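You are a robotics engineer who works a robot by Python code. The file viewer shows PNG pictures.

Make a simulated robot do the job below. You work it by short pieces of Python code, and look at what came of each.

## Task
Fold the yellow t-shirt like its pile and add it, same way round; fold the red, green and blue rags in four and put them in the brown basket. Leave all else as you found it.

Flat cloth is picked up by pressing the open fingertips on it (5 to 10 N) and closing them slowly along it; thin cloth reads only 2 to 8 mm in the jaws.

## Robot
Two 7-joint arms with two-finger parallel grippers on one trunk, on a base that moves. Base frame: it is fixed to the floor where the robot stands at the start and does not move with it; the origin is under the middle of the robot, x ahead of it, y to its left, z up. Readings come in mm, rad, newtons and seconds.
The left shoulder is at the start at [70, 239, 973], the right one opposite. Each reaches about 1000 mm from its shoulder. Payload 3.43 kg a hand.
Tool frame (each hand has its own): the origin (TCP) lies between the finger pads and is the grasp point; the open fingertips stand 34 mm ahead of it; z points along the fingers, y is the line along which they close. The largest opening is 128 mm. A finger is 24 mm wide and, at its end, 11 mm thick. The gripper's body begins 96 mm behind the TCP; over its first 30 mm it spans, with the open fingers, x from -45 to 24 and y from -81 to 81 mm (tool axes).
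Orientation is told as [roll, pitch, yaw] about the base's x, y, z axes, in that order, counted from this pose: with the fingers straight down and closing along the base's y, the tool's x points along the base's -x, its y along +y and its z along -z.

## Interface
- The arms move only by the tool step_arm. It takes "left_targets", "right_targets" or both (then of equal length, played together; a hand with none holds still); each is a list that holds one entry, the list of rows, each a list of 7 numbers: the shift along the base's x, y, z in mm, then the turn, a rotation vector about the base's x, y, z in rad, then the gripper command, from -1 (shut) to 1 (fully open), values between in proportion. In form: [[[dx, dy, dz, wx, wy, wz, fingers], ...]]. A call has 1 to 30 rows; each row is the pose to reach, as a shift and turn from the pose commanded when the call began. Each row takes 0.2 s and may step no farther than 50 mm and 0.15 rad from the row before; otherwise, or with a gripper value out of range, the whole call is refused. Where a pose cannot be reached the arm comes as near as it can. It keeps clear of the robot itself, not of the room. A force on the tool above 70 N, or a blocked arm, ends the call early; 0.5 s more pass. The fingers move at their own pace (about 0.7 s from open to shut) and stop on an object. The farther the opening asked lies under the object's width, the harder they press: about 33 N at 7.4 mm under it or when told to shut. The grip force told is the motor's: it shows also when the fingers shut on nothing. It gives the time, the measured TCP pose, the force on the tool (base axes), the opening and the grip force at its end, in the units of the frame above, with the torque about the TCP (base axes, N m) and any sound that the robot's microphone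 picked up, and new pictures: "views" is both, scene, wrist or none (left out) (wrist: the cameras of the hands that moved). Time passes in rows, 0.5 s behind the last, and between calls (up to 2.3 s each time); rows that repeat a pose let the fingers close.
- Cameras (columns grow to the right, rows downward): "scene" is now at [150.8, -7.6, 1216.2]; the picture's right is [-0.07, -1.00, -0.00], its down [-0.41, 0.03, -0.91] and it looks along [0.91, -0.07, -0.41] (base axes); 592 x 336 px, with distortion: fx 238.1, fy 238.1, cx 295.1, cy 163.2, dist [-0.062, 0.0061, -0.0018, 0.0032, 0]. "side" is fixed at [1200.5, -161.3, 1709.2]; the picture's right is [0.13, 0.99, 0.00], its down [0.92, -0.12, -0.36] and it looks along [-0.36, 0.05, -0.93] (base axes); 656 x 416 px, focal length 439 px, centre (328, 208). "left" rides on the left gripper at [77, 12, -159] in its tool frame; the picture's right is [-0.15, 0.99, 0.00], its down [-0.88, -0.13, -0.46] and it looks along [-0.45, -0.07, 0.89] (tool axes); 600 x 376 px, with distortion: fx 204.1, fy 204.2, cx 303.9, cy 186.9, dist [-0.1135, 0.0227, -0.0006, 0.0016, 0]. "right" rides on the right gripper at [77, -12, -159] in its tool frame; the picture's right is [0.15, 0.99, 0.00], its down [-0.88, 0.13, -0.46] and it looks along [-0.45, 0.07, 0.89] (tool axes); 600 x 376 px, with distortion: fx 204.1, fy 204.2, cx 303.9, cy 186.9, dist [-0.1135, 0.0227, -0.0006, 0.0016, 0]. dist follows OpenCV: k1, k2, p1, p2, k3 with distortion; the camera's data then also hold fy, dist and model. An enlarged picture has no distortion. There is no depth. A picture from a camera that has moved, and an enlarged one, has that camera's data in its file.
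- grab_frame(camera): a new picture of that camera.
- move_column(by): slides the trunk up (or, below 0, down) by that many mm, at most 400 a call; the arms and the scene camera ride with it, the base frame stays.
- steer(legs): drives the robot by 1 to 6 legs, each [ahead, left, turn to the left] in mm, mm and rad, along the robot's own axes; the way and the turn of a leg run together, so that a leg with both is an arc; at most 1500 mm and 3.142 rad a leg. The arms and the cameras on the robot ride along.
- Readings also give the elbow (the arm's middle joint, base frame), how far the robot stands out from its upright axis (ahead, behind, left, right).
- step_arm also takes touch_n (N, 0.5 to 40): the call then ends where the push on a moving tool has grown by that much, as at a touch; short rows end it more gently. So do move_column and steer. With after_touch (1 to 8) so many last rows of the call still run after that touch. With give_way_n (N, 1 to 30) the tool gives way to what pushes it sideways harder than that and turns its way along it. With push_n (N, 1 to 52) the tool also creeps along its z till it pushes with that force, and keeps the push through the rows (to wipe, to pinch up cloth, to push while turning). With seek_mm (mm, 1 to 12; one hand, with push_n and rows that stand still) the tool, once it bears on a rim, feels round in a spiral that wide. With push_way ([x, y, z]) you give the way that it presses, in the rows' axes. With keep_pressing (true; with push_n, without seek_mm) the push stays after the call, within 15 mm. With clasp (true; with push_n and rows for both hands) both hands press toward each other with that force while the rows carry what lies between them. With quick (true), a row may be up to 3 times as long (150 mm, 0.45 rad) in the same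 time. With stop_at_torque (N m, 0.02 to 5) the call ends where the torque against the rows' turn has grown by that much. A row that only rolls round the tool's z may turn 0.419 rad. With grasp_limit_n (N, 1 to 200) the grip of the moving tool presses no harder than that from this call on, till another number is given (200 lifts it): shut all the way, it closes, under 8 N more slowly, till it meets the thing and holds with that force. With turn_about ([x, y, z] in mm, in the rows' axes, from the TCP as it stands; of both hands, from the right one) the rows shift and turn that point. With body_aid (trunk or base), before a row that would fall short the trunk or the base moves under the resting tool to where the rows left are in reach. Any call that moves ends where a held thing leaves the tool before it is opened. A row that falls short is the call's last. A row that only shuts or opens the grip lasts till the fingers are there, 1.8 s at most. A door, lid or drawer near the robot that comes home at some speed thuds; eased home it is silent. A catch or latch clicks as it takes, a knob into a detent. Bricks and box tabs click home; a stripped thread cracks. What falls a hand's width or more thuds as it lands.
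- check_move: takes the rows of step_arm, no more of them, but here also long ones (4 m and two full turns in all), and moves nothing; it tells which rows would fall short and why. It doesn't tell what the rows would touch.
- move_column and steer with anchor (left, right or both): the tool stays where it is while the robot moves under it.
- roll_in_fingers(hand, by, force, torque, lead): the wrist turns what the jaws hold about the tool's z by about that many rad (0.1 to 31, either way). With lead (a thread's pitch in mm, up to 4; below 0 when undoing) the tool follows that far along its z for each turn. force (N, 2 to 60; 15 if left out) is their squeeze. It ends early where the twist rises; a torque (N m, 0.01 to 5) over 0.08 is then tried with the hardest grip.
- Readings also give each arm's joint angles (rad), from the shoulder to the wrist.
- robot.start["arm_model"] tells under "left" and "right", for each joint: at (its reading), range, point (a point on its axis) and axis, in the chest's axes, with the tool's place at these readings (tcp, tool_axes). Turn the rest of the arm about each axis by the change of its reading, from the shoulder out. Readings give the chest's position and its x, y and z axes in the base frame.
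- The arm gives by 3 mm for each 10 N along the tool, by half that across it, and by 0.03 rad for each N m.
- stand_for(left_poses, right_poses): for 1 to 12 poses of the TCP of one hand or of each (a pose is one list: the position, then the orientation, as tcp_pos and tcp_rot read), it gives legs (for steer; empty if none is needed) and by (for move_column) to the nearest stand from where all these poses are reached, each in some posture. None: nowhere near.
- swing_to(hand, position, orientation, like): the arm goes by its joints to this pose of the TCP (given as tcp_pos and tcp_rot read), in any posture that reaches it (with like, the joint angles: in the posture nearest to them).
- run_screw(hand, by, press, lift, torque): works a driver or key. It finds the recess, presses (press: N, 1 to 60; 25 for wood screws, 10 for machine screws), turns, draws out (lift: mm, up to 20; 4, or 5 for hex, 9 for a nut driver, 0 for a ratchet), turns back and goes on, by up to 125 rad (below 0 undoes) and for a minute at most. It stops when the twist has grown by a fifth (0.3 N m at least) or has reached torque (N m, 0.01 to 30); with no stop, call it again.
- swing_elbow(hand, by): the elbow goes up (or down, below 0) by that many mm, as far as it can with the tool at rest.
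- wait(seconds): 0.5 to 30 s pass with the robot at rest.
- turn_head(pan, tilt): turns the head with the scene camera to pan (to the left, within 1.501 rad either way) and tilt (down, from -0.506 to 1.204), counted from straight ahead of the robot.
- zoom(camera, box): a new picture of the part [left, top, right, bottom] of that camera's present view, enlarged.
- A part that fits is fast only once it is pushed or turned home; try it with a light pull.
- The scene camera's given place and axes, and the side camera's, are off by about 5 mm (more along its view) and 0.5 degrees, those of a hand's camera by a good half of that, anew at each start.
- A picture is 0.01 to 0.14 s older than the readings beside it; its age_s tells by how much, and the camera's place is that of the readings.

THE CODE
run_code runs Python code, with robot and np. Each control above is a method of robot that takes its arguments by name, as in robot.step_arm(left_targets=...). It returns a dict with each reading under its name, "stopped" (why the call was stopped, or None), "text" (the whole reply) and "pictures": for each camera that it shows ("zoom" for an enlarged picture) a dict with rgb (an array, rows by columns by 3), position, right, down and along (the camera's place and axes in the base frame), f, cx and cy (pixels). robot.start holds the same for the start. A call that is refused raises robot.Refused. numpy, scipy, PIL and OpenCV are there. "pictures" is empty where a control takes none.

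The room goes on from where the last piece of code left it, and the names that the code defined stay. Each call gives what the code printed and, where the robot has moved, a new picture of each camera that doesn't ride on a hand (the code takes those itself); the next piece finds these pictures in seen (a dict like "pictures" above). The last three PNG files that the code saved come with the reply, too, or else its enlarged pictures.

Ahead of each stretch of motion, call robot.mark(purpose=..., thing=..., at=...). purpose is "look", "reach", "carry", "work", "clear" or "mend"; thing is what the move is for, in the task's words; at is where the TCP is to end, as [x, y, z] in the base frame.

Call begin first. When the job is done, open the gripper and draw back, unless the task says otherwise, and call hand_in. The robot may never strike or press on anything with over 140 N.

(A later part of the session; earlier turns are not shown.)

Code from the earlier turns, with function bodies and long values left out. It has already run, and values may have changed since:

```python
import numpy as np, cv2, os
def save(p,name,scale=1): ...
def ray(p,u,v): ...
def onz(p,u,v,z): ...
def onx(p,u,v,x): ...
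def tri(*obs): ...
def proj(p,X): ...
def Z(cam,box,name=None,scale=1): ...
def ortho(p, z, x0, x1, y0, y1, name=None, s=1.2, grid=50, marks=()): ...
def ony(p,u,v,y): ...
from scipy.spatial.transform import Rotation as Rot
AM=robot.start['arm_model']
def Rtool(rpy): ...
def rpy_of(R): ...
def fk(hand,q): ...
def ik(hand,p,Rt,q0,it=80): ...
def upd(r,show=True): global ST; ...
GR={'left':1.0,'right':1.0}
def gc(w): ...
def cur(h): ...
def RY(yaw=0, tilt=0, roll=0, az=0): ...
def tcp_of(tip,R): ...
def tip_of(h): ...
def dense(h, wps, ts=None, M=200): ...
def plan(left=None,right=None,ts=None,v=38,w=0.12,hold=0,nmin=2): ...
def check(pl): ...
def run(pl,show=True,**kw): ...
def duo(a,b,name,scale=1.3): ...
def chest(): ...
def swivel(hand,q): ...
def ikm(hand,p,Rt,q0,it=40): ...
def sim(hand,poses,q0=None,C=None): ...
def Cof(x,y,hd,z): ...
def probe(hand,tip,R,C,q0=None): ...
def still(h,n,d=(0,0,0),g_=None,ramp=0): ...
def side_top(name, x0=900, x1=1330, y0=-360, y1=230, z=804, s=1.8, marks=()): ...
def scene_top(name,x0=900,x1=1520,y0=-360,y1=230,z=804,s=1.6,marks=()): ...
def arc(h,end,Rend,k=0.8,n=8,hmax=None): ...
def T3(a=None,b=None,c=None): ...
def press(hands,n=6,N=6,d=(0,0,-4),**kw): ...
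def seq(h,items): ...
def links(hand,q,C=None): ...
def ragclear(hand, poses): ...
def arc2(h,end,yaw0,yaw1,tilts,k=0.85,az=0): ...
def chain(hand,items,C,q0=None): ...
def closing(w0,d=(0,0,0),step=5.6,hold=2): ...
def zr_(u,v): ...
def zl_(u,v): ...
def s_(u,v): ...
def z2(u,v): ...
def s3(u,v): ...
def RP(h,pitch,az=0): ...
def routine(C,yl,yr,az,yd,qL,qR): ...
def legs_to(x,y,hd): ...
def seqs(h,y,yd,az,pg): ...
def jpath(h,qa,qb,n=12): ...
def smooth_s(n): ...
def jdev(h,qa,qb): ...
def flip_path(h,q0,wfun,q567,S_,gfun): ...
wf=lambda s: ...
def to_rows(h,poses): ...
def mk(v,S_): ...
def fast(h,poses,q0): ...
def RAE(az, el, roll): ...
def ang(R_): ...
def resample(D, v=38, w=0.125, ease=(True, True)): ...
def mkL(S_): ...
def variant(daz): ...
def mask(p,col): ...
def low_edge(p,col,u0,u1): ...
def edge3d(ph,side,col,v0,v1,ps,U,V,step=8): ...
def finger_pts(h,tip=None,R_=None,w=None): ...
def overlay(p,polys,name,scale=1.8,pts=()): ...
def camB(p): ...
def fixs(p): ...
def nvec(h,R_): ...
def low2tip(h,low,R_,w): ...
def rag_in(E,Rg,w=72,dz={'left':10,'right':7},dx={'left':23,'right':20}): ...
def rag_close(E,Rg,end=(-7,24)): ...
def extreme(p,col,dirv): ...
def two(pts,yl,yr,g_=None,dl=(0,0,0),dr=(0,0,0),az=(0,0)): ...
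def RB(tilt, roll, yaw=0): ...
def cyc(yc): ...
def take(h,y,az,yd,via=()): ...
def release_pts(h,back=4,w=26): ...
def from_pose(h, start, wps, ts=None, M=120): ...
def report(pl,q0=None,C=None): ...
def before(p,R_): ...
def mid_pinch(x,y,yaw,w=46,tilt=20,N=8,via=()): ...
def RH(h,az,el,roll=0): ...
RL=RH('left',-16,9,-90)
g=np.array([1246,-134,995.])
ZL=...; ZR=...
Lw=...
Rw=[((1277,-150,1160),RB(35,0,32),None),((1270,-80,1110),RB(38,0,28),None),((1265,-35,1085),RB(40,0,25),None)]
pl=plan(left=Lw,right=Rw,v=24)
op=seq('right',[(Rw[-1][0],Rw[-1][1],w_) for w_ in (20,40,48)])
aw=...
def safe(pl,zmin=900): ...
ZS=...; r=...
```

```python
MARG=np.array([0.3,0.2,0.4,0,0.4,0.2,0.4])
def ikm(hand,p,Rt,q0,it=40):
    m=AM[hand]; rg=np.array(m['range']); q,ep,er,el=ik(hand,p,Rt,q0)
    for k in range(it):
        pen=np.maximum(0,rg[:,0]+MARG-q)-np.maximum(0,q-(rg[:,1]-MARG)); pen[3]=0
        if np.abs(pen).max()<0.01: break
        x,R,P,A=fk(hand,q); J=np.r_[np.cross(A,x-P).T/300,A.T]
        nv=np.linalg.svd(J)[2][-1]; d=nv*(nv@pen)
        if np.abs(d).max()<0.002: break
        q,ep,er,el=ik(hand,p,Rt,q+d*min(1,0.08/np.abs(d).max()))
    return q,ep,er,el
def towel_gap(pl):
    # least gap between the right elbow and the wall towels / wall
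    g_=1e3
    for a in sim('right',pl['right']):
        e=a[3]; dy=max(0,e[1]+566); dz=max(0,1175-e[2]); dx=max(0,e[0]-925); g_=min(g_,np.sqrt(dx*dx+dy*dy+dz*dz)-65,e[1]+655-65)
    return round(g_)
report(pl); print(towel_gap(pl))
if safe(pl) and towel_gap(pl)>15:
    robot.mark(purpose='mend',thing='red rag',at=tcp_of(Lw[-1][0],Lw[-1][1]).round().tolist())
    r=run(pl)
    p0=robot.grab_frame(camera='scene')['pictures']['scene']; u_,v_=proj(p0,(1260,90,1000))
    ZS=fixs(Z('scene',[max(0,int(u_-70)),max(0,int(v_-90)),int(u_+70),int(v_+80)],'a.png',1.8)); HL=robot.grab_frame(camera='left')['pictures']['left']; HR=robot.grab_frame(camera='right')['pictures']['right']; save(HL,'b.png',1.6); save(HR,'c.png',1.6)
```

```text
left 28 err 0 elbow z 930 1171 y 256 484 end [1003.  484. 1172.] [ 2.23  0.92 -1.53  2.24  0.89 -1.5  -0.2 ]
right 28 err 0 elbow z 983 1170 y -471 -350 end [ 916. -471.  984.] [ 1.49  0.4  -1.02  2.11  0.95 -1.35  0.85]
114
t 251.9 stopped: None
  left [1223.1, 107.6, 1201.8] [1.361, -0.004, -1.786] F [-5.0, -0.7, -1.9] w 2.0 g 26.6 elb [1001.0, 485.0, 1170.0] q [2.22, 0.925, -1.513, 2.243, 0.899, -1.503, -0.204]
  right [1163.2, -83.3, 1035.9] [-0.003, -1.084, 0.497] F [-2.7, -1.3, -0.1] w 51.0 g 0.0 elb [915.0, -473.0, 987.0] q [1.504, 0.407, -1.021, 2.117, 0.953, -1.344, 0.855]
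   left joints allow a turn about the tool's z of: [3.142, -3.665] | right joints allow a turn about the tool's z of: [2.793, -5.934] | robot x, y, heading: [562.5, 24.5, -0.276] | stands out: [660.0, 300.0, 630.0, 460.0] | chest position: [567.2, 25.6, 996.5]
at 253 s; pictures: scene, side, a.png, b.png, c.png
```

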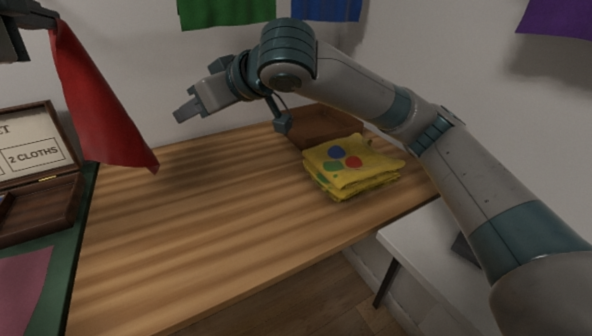

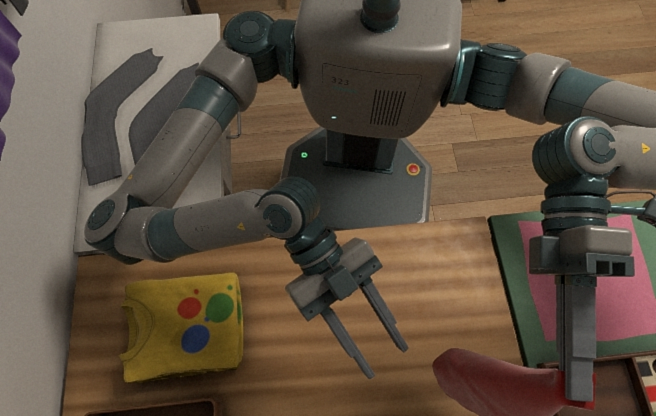

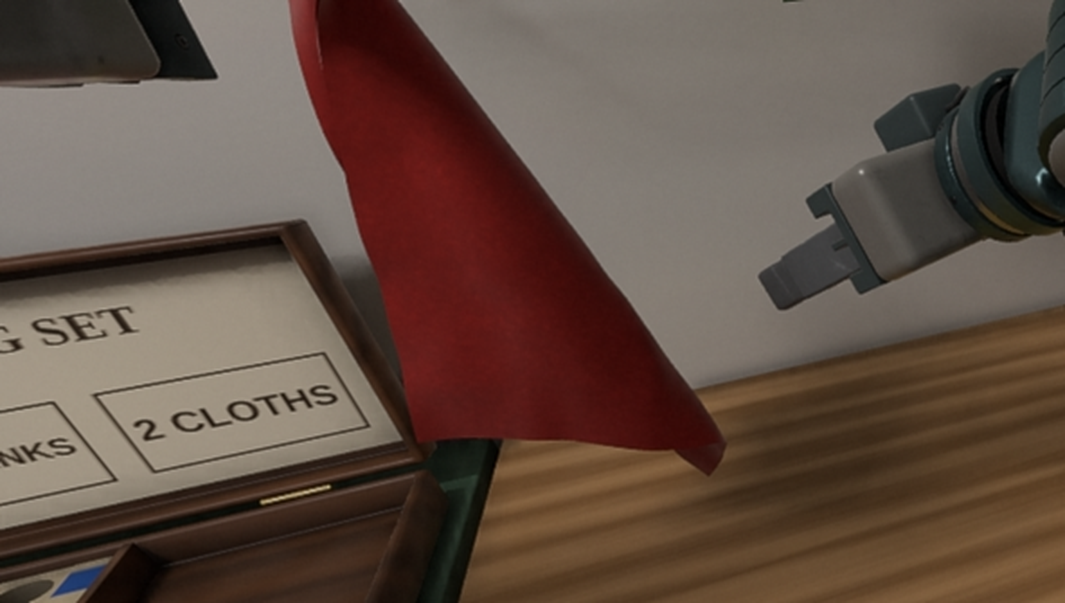

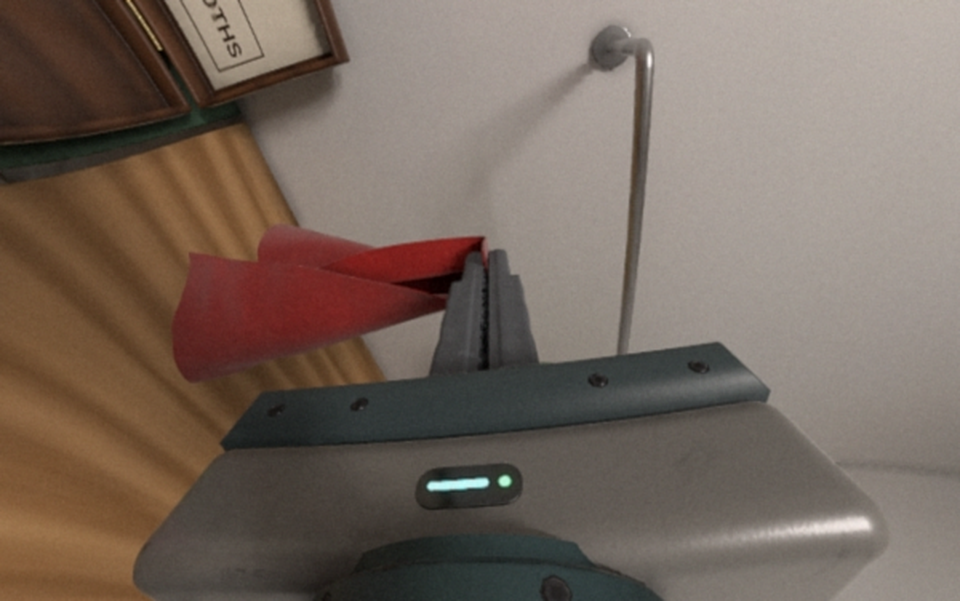

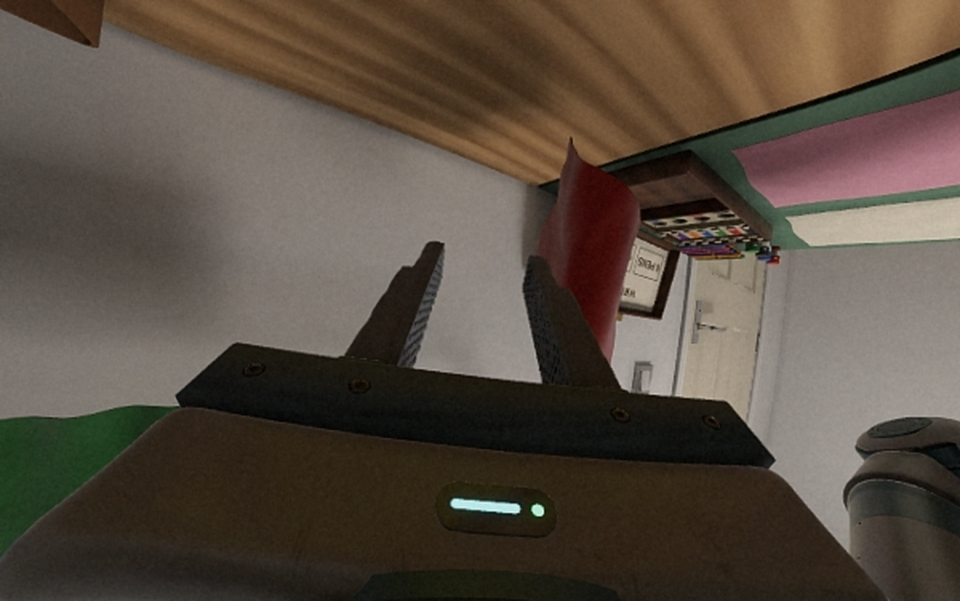

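```python
ZS=fixs(Z('scene',[20,0,190,185],'a.png',2)); ZL=Z('left',[90,120,330,250],'b.png',1.8); ZT=Z('side',[420,320,620,416],'c.png',1.6)
```

```text
at 256 s; pictures: a.png, b.png, c.png
```

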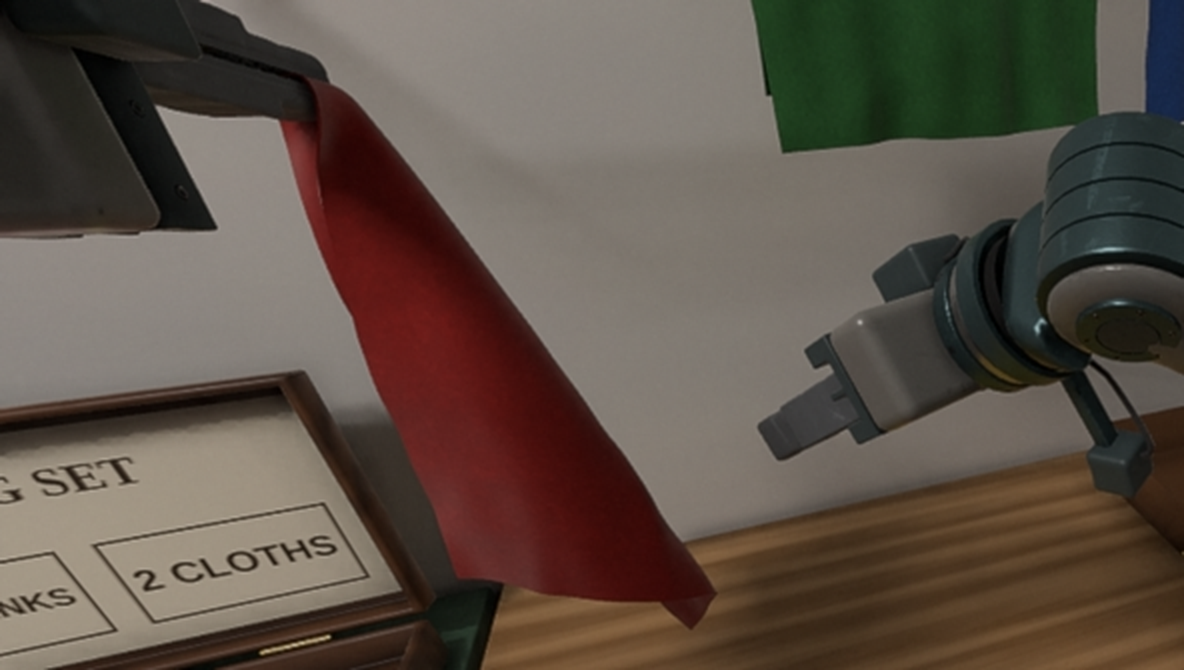

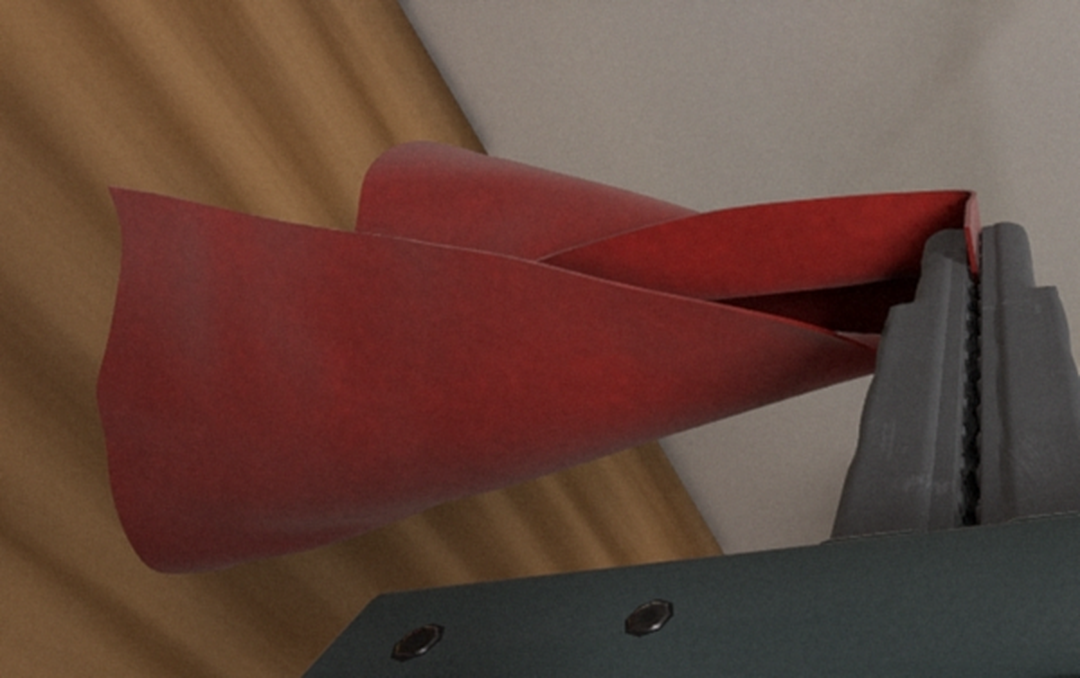

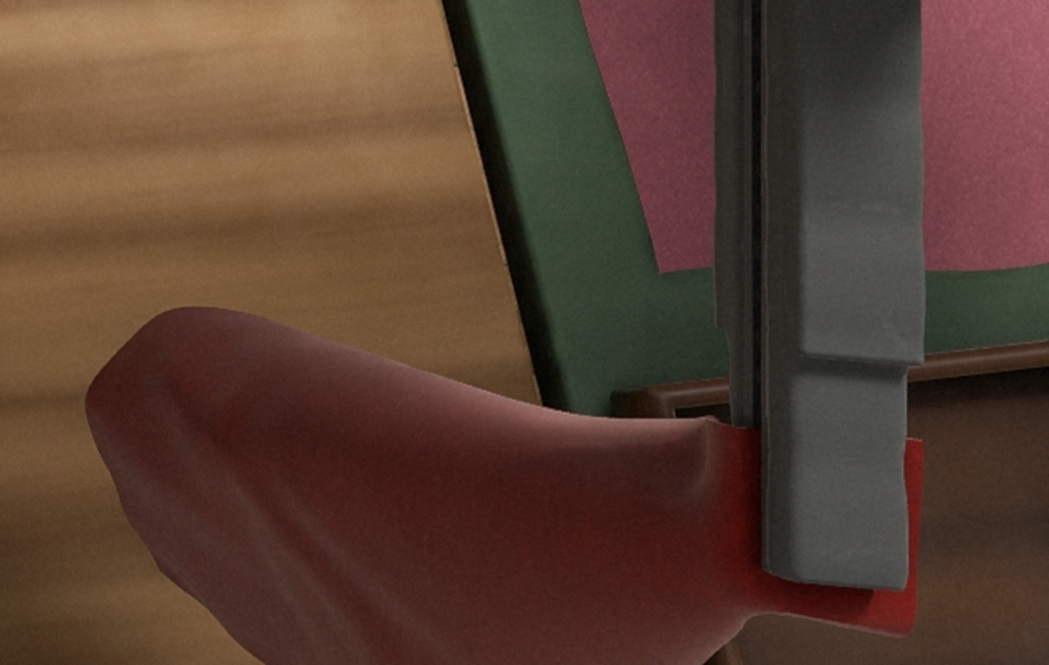

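```python
def curve_match(pa,ua,va,pb,poly):
    # point on the ray of (ua,va) that falls on the polyline in the other picture
    o,d=ray(pa,ua,va); ts_=np.arange(60,700,0.5); X=o+np.outer(ts_,d); uv=proj(pb,X); poly=np.array(poly,float)
    dn=np.concatenate([np.linspace(poly[i],poly[i+1],40) for i in range(len(poly)-1)]); D_=np.linalg.norm(uv[:,None]-dn[None],axis=2).min(1); i=D_.argmin(); return X[i].round(),round(D_[i],1)
print('B',tri((ZL,108/1.8,187/1.8),(ZS,458/2,577/2)))
hem=np.array([(458,577),(500,583),(560,595),(620,601),(680,600),(716,593)])/2
for a_ in ((121,235),(116,300),(98,390),(110,500),(150,570)): print(a_,curve_match(ZL,a_[0]/1.8,a_[1]/1.8,ZS,hem))
edge=np.array([(458,577),(436,510),(400,440),(355,325),(325,240),(318,150)])/2
for a_ in ((200,202),(350,232),(540,262),(720,303)): print('edge',a_,curve_match(ZL,a_[0]/1.8,a_[1]/1.8,ZS,edge))
print(tip_of('left').round())
```

```text
B (array([1249.05731552,  151.03952972,  944.87700763]), [2.5, 2.5])
(121, 235) (array([1254.,  132.,  925.]), np.float64(0.1))
(116, 300) (array([1240.,  117.,  925.]), np.float64(0.1))
(98, 390) (array([1215.,  102.,  932.]), np.float64(0.1))
(110, 500) (array([1196.,   74.,  931.]), np.float64(0.1))
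(150, 570) (array([1189.,   48.,  925.]), np.float64(0.2))
edge (200, 202) (array([1245.,  144.,  984.]), np.float64(0.2))
edge (350, 232) (array([1236.,  136., 1039.]), np.float64(0.3))
edge (540, 262) (array([1232.,  126., 1094.]), np.float64(0.3))
edge (720, 303) (array([1226.,  115., 1141.]), np.float64(0.2))
[1256.  100. 1195.]
at 256 s; pictures: none, as the robot has not moved
```

```python
RLn=Rot.from_euler('z',38,degrees=True).as_matrix()@RP('left',-78)
pl=plan(left=[((1240,70,1188),RH('left',5,-45,0),None),((1218,10,1178),RLn,None)],right=[((1130,-60,990),RB(62,0,18),50),((1095,-25,968),RB(62,0,8),50)],v=24,w=0.1,hold=3)
report(pl); r=check(pl); print(towel_gap(pl))
if 'every row' in r['text'] and safe(pl,940) and towel_gap(pl)>15:
    r=run(pl)
    HL=robot.grab_frame(camera='left')['pictures']['left']; HR=robot.grab_frame(camera='right')['pictures']['right']; save(HL,'b.png',1.6); save(HR,'c.png',1.6)
```

```text
left 20 err 0 elbow z 1173 1330 y 217 479 end [ 966.  218. 1330.] [ 2.51  0.19 -2.17  1.    2.29 -1.83 -0.04]
right 20 err 0 elbow z 984 1068 y -472 -380 end [ 958. -380. 1068.] [ 1.72  0.18 -1.36  2.39  0.77 -1.82  1.64]
20 rows; every row is in reach
118
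t 260.4 stopped: None
  left [1211.9, 5.1, 1211.7] [0.213, 0.005, -0.916] F [-0.2, -0.5, -1.4] w 2.0 g 26.5 elb [980.0, 227.0, 1319.0] q [2.466, 0.229, -2.014, 1.018, 2.176, -1.897, 0.014]
  right [1065.3, -29.7, 983.9] [-0.002, -1.086, 0.14] F [-1.7, -1.4, 0.4] w 51.0 g 0.0 elb [961.0, -377.0, 1062.0] q [1.707, 0.164, -1.335, 2.403, 0.763, -1.85, 1.635]
   left joints allow a turn about the tool's z of: [2.967, -3.142] | right joints allow a turn about the tool's z of: [1.571, -5.934] | robot x, y, heading: [562.5, 24.5, -0.276] | stands out: [680.0, 300.0, 400.0, 360.0] | chest position: [567.3, 25.1, 996.3]
at 261 s; pictures: scene, side, b.png, c.png
```

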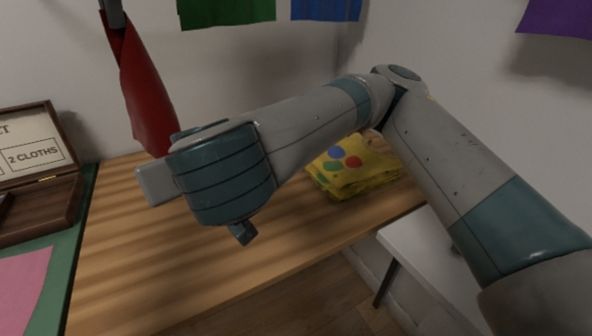

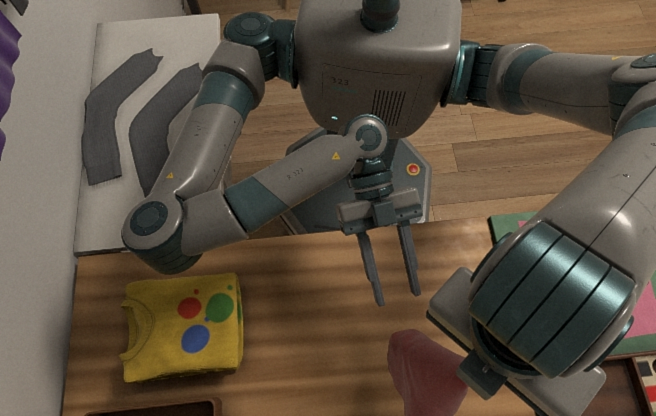

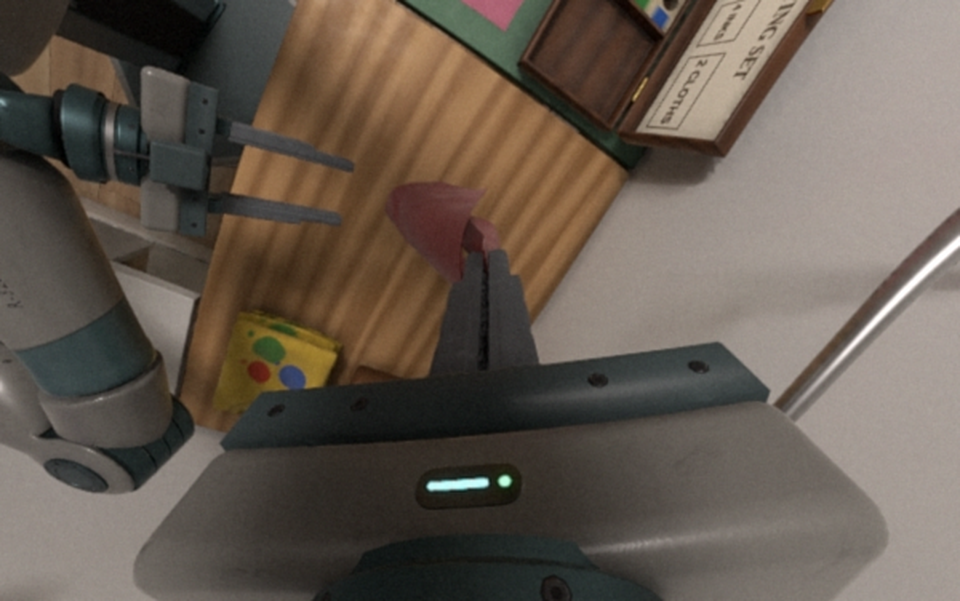

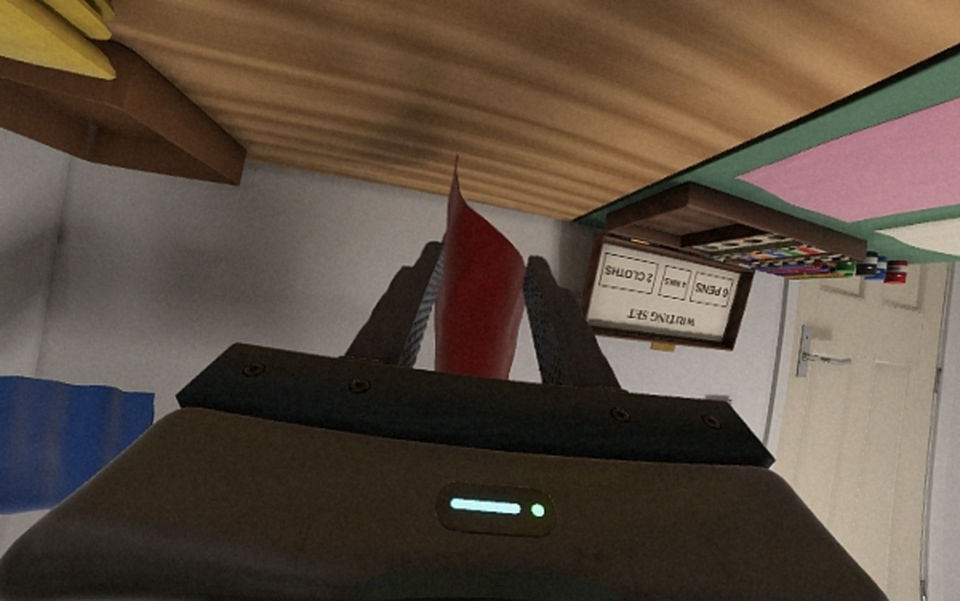

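```python
ZS=fixs(Z('scene',[70,10,220,170],'a.png',1.8)); ZL=Z('left',[225,90,345,190],'b.png',1.8); ZR=Z('right',[240,80,370,240],'c.png',1.6)
```

```text
at 262 s; pictures: a.png, b.png, c.png
```

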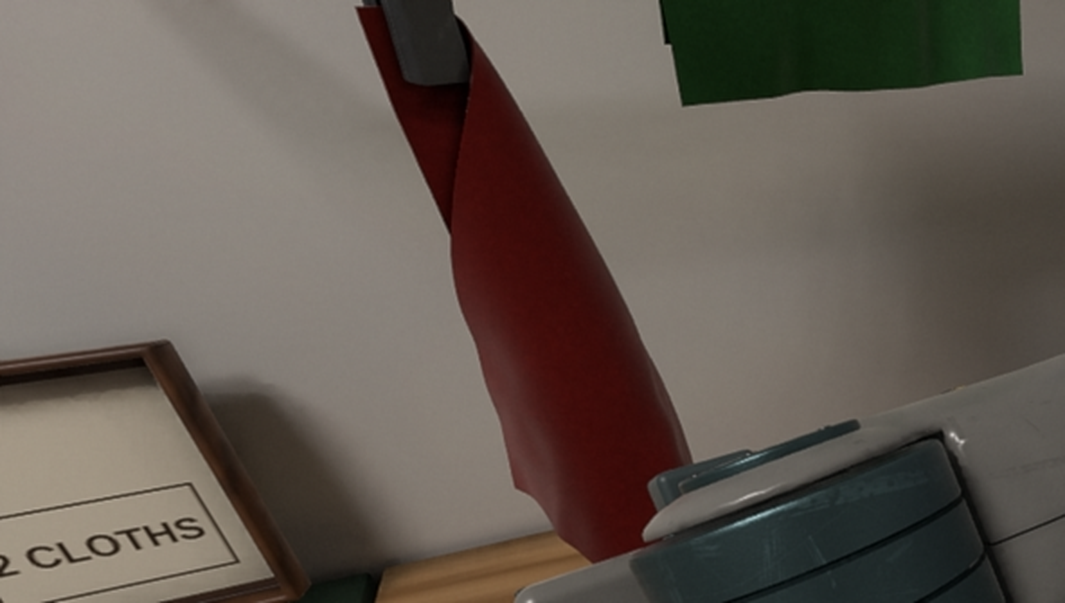

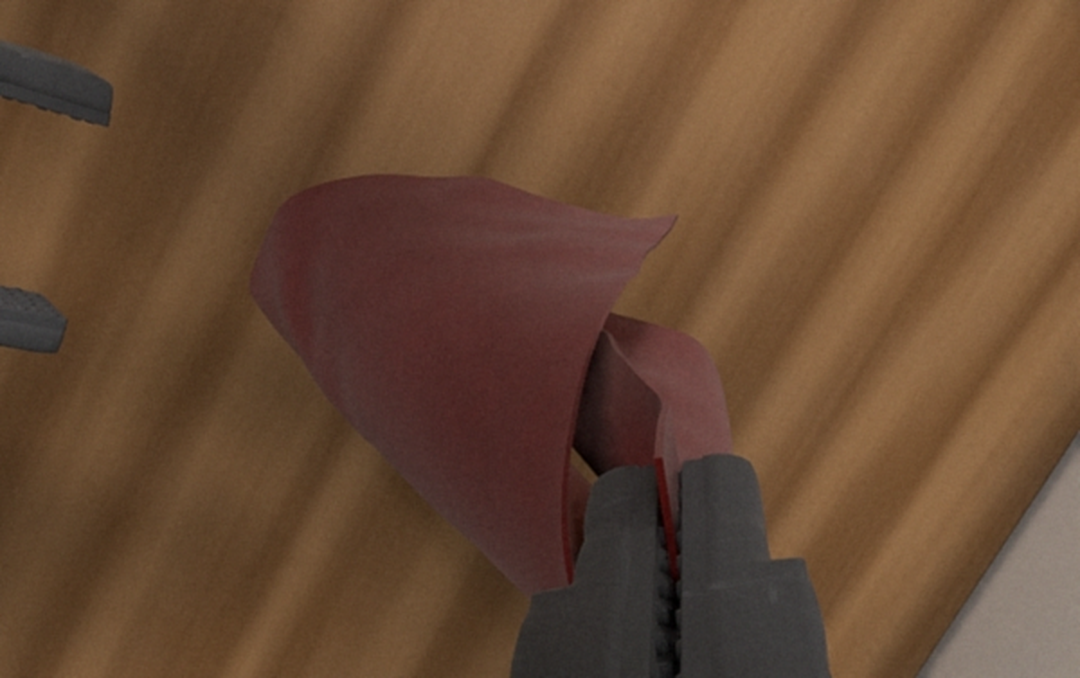

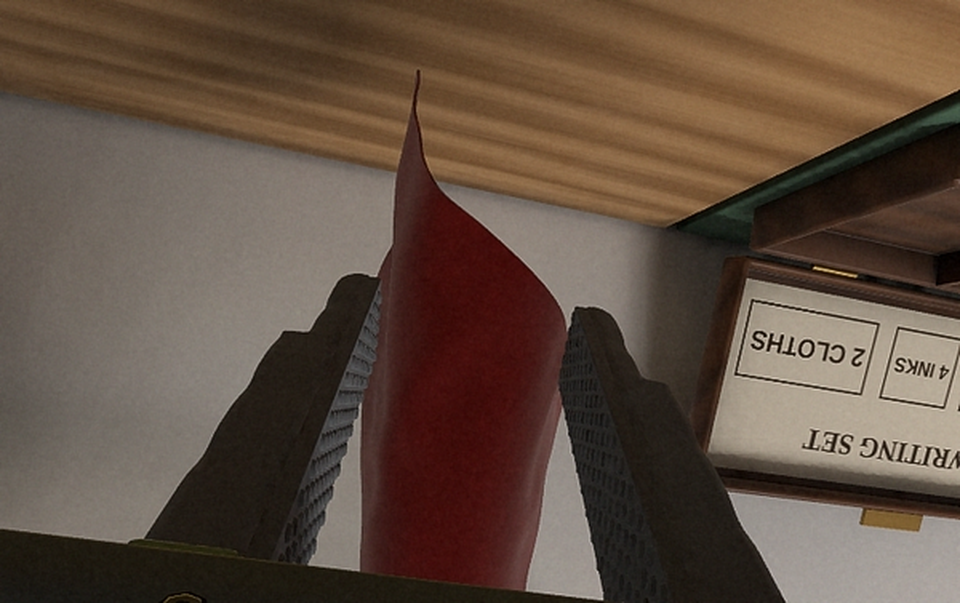

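```python
B_,e=tri((ZL,677/1.8,215/1.8),(ZS,514/1.8,487/1.8)); print('B',B_.round(),e)
hem=np.array([(514,487),(528,493),(550,520),(556,537),(593,562)])/1.8
for a_ in ((620,219),(560,203),(490,179),(400,174)): print(a_,curve_match(ZL,a_[0]/1.8,a_[1]/1.8,ZS,hem), onz(ZL,a_[0]/1.8,a_[1]/1.8,B_[2]-22).round())
edge=np.array([(514,487),(504,430),(482,370),(458,295),(451,250),(455,170)])/1.8
for a_ in ((650,250),(620,295),(595,340),(575,420)): print('edge',a_,curve_match(ZL,a_[0]/1.8,a_[1]/1.8,ZS,edge))
print('rear',onz(ZL,605/1.8,313/1.8,960).round(),onz(ZL,700/1.8,340/1.8,960).round(),'front',onz(ZL,252/1.8,280/1.8,880).round())
print(tip_of('left').round())
```

```text
B [1247.   53.  966.] [1.3, 1.3]
(620, 219) (array([1241.,   42.,  925.]), np.float64(0.1)) [1237.   42.  944.]
(560, 203) (array([1220.,   37.,  934.]), np.float64(0.1)) [1218.   38.  944.]
(490, 179) (array([1196.,   34.,  947.]), np.float64(0.1)) [1197.   34.  944.]
(400, 174) (array([1172.,   23.,  946.]), np.float64(0.1)) [1172.   23.  944.]
edge (650, 250) (array([1227.,   41., 1041.]), np.float64(0.1))
edge (620, 295) (array([1212.,   32., 1099.]), np.float64(0.3))
edge (595, 340) (array([1206.,   25., 1121.]), np.float64(0.0))
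edge (575, 420) (array([1204.,   13., 1146.]), np.float64(0.5))
rear [1243.   16.  960.] [1274.   22.  960.] front [1146.  -36.  880.]
[1217.   10. 1178.]
at 262 s; pictures: none, as the robot has not moved
```

```python
t0_=tip_of('left'); Lw=[]
for s in (0.25,0.5,0.75,1):
    Lw.append((t0_+np.array([-4,-12,2])*s,RY(-52+145*s,12*(1-s),az=38*(1-s)),None))
pl=plan(left=Lw,w=0.125,hold=4); report(pl); r=check(pl)
if 'every row' in r['text'] and safe(pl,940):
    r=run(pl)
    ZS=fixs(Z('scene',[70,10,220,170],'a.png',1.8)); ZL=Z('left',[235,80,375,200],'b.png',1.8); ZR=Z('right',[240,80,370,240],'c.png',1.6)
```

```text
left 27 err 0 elbow z 1314 1329 y 204 222 end [ 983.  204. 1315.] [ 2.46  0.17 -2.19  0.82  2.47 -1.91  2.42]
27 rows; every row is in reach
t 267.6 stopped: None
  left [1213.5, -1.4, 1214.4] [-0.005, 0.002, 1.625] F [-0.4, -1.2, 0.1] w 2.0 g 26.4 elb [983.0, 214.0, 1317.0] q [2.459, 0.197, -2.143, 0.857, 2.428, -1.908, 2.456]
  right [1065.1, -30.2, 983.9] [-0.002, -1.086, 0.14] F [-1.9, -1.3, 0.0] w 51.0 g 0.1 elb [961.0, -377.0, 1063.0] q [1.705, 0.164, -1.337, 2.405, 0.761, -1.852, 1.635]
   left joints allow a turn about the tool's z of: [5.411, -0.698] | robot x, y, heading: [562.5, 24.5, -0.276] | stands out: [700.0, 300.0, 380.0, 360.0] | chest position: [567.4, 25.1, 997.2]
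at 268 s; pictures: scene, side, a.png, b.png, c.png
```

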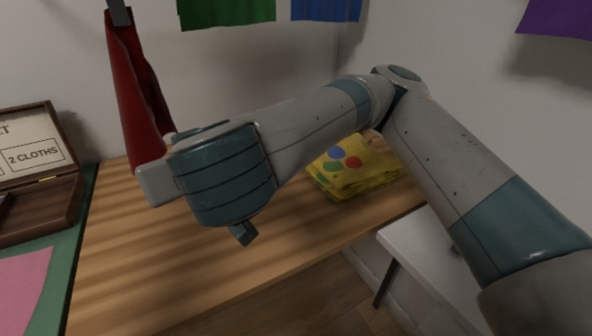

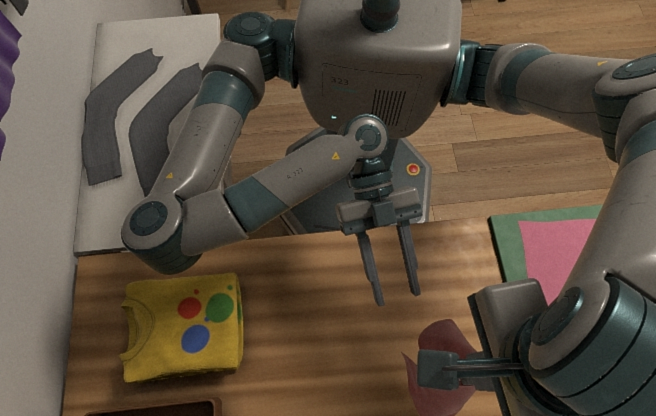

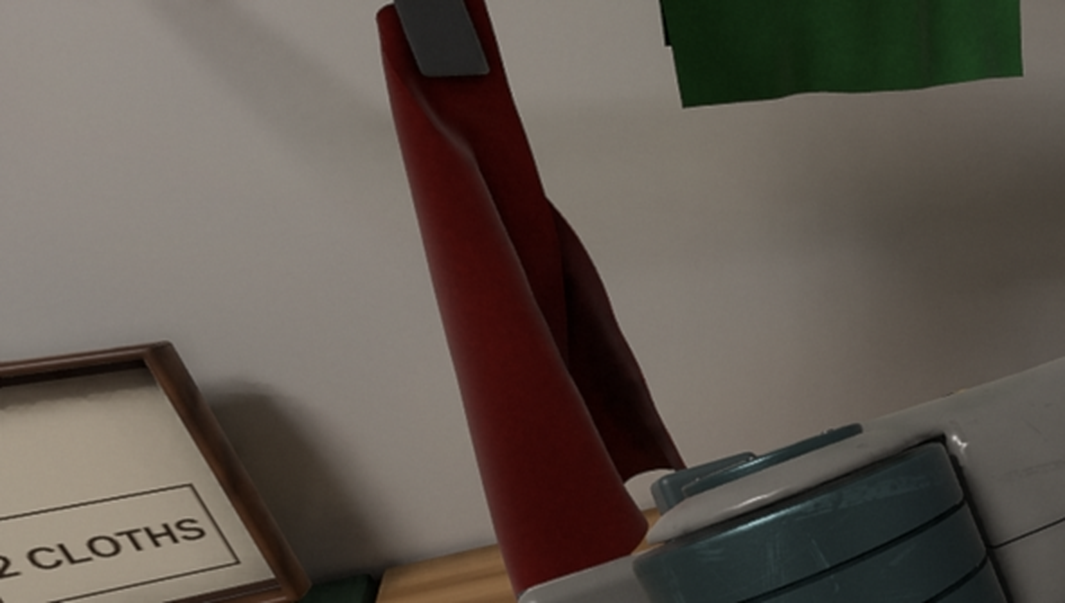

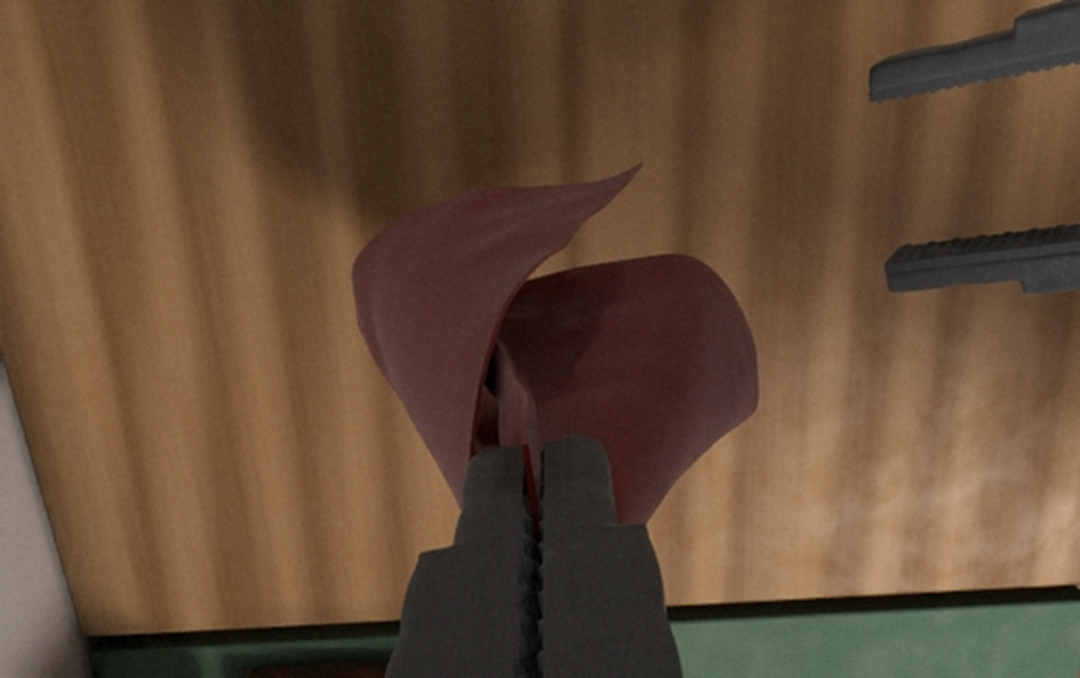

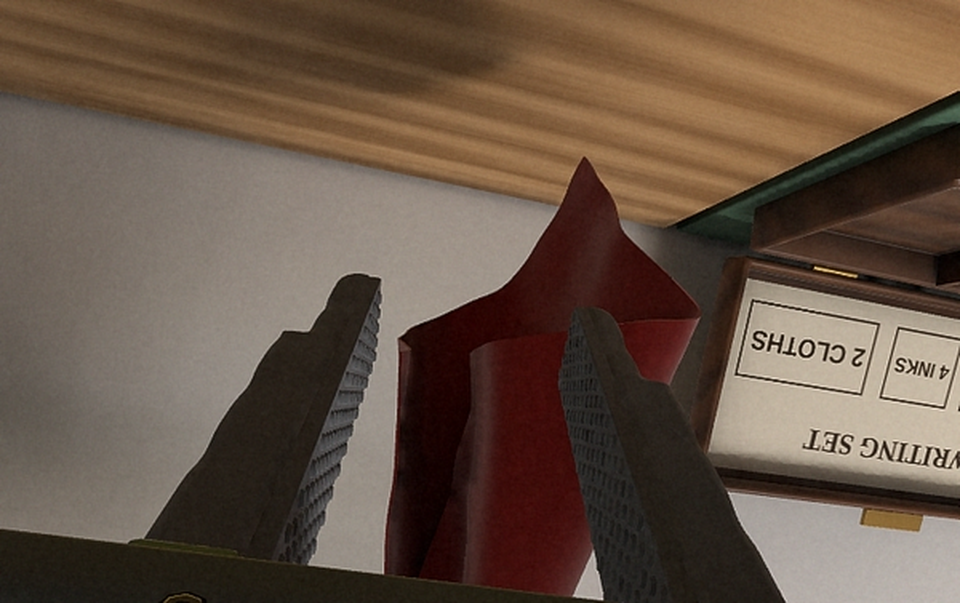

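```python
ZL=Z('left',[270,80,350,160],'a.png',1.6); ZR=Z('right',[250,130,330,210],'b.png',1.6); ZT=Z('side',[385,315,465,400],'c.png',1.4)
```

```text
at 268 s; pictures: a.png, b.png, c.png
```

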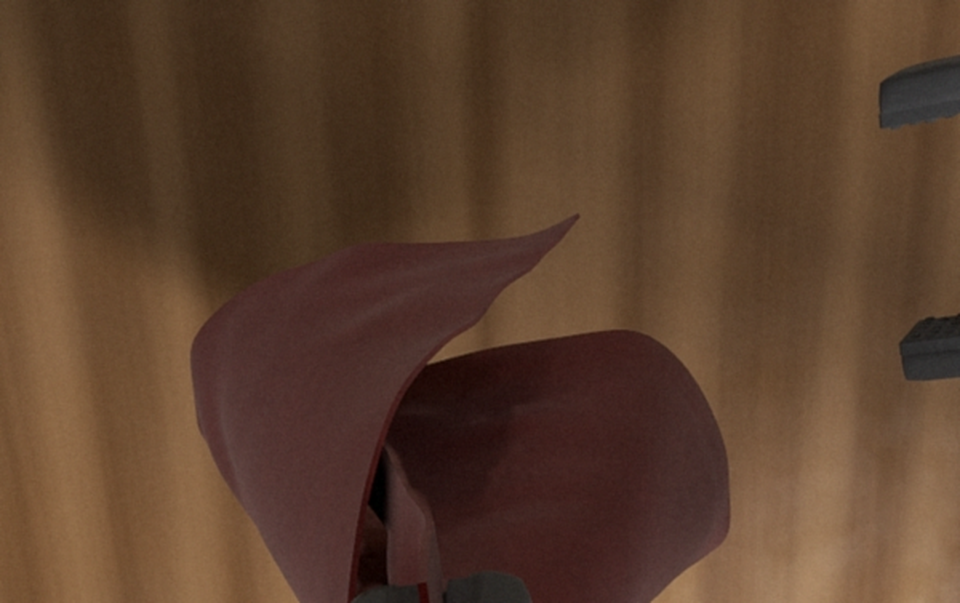

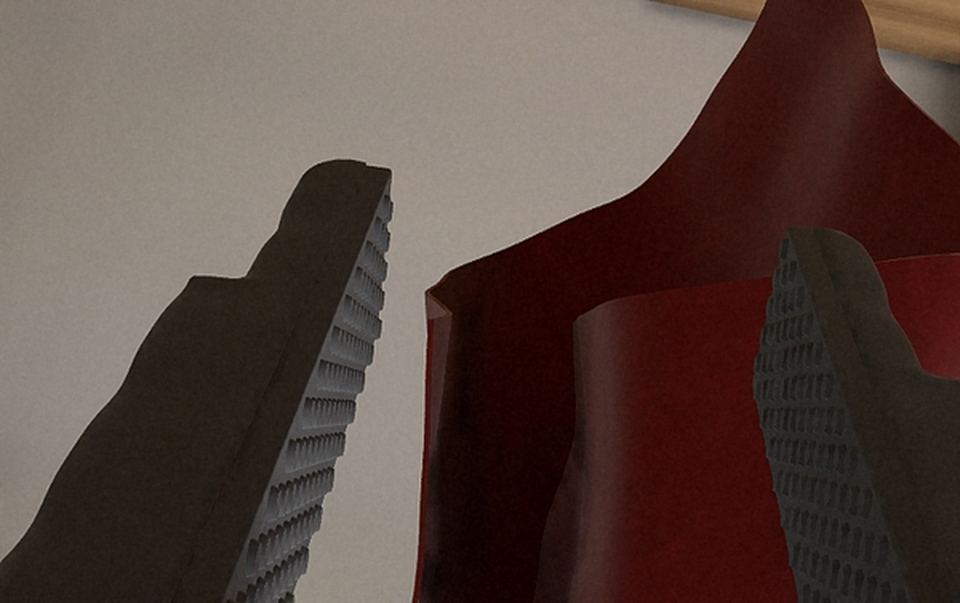

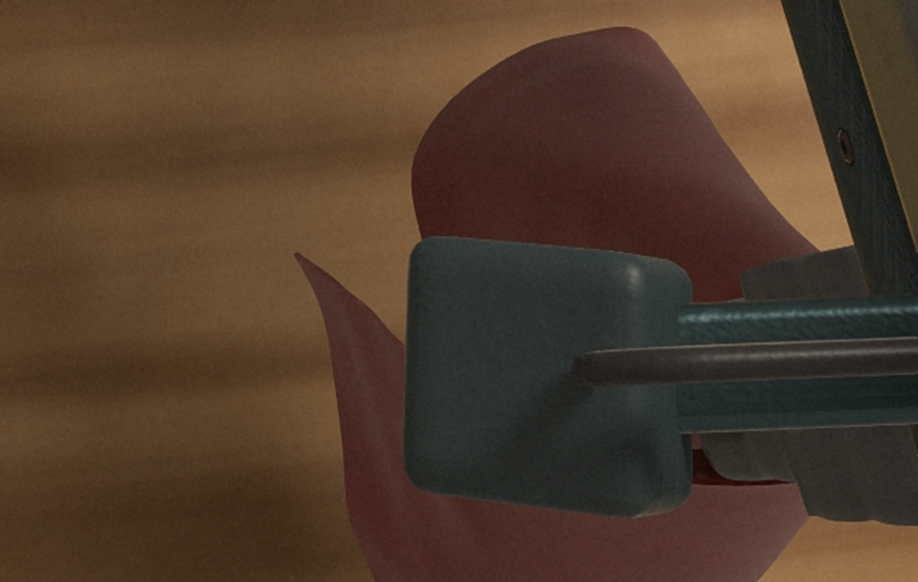

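```python
for b_ in ((450,313),(427,292)): print(b_,tri((ZL,579/1.6,214/1.6),(ZR,b_[0]/1.6,b_[1]/1.6)),tri((ZL,579/1.6,214/1.6),(ZR,b_[0]/1.6,b_[1]/1.6),(ZT,296/1.4,253/1.4)))
edge=np.array([(450,313),(441,400),(435,500),(428,600),(420,800)])/1.6
for a_ in ((555,243),(533,268),(500,292),(478,320),(440,348)): print('edge',a_,curve_match(ZL,a_[0]/1.6,a_[1]/1.6,ZR,edge))
hem=np.array([(450,313),(427,292),(450,272),(540,230),(640,188)])/1.6
for a_ in ((530,234),(470,241),(370,243),(300,266)): print('hem',a_,curve_match(ZL,a_[0]/1.6,a_[1]/1.6,ZR,hem))
print('flute',tri((ZL,630/1.6,331/1.6),(ZR,577/1.6,320/1.6)))
```

```text
(450, 313) (array([1173.45746002,  -37.37460205,  966.24366125]), [1.3, 1.3]) (array([1175.50256727,  -37.95091737,  966.01404109]), [2.0, 2.1, 2.5])
(427, 292) (array([1173.46648847,  -39.59928002,  963.2648698 ]), [1.2, 1.2]) (array([1175.50909713,  -39.30834342,  963.20828155]), [2.3, 1.4, 2.1])
edge (555, 243) (array([1181.,  -34.,  986.]), np.float64(0.8))
edge (533, 268) (array([1188.,  -32., 1009.]), np.float64(0.4))
edge (500, 292) (array([1197.,  -30., 1026.]), np.float64(0.4))
edge (478, 320) (array([1203.,  -28., 1046.]), np.float64(0.5))
edge (440, 348) (array([1211.,  -25., 1062.]), np.float64(0.3))
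hem (530, 234) (array([1186.,  -35.,  965.]), np.float64(0.3))
hem (470, 241) (array([1202.,  -34.,  963.]), np.float64(0.5))
hem (370, 243) (array([1229.,  -36.,  958.]), np.float64(0.4))
hem (300, 266) (array([1249.,  -31.,  953.]), np.float64(0.1))
flute (array([1161.97380509,  -11.13013241,  965.72247888]), [3.1, 3.1])
at 268 s; pictures: none, as the robot has not moved
```

```python
RRg=RB(71,0,4); g=np.array([1207,-35.5,979.])
robot.mark(purpose='mend',thing='red rag',at=tcp_of(g,RRg).round().tolist())
pl=plan(right=[(g-62*RRg[:,2]+[0,0,-3],RB(68,0,5),28),(g-30*RRg[:,2],RRg,27),(g,RRg,27)],ts=[0.45,0.75,1],v=16)
pl['right']+=seq('right',[(g,RRg,w_) for w_ in (16,4,0,0,0)])
report(pl); r=check(pl)
if 'every row' in r['text'] and safe(pl,960):
    r=run(pl); GR['right']=-1.0
    ZL=Z('left',[250,70,380,180],'a.png',1.6); ZR=Z('right',[230,90,380,220],'b.png',1.6); ZT=Z('side',[370,300,470,400],'c.png',1.4)
```

```text
right 15 err 0 elbow z 1047 1072 y -394 -382 end [ 957. -391. 1047.] [ 1.68  0.2  -1.47  2.15  0.49 -1.62  1.54]
15 rows; every row is in reach
t 271.7 stopped: None
  left [1213.7, -1.7, 1214.4] [-0.005, 0.002, 1.623] F [-0.1, -1.0, 0.1] w 2.0 g 27.0 elb [983.0, 213.0, 1316.0] q [2.459, 0.195, -2.143, 0.853, 2.428, -1.909, 2.454]
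  right [1175.5, -37.9, 989.9] [-0.021, -1.238, 0.089] F [-3.1, -0.3, 0.3] w 2.0 g 33.0 elb [956.0, -390.0, 1059.0] q [1.71, 0.199, -1.492, 2.159, 0.503, -1.623, 1.567]
   right joints allow a turn about the tool's z of: [2.618, -3.665] | robot x, y, heading: [562.5, 24.5, -0.276] | stands out: [700.0, 300.0, 380.0, 360.0] | chest position: [567.5, 25.1, 996.9]
at 272 s; pictures: scene, side, a.png, b.png, c.png
```

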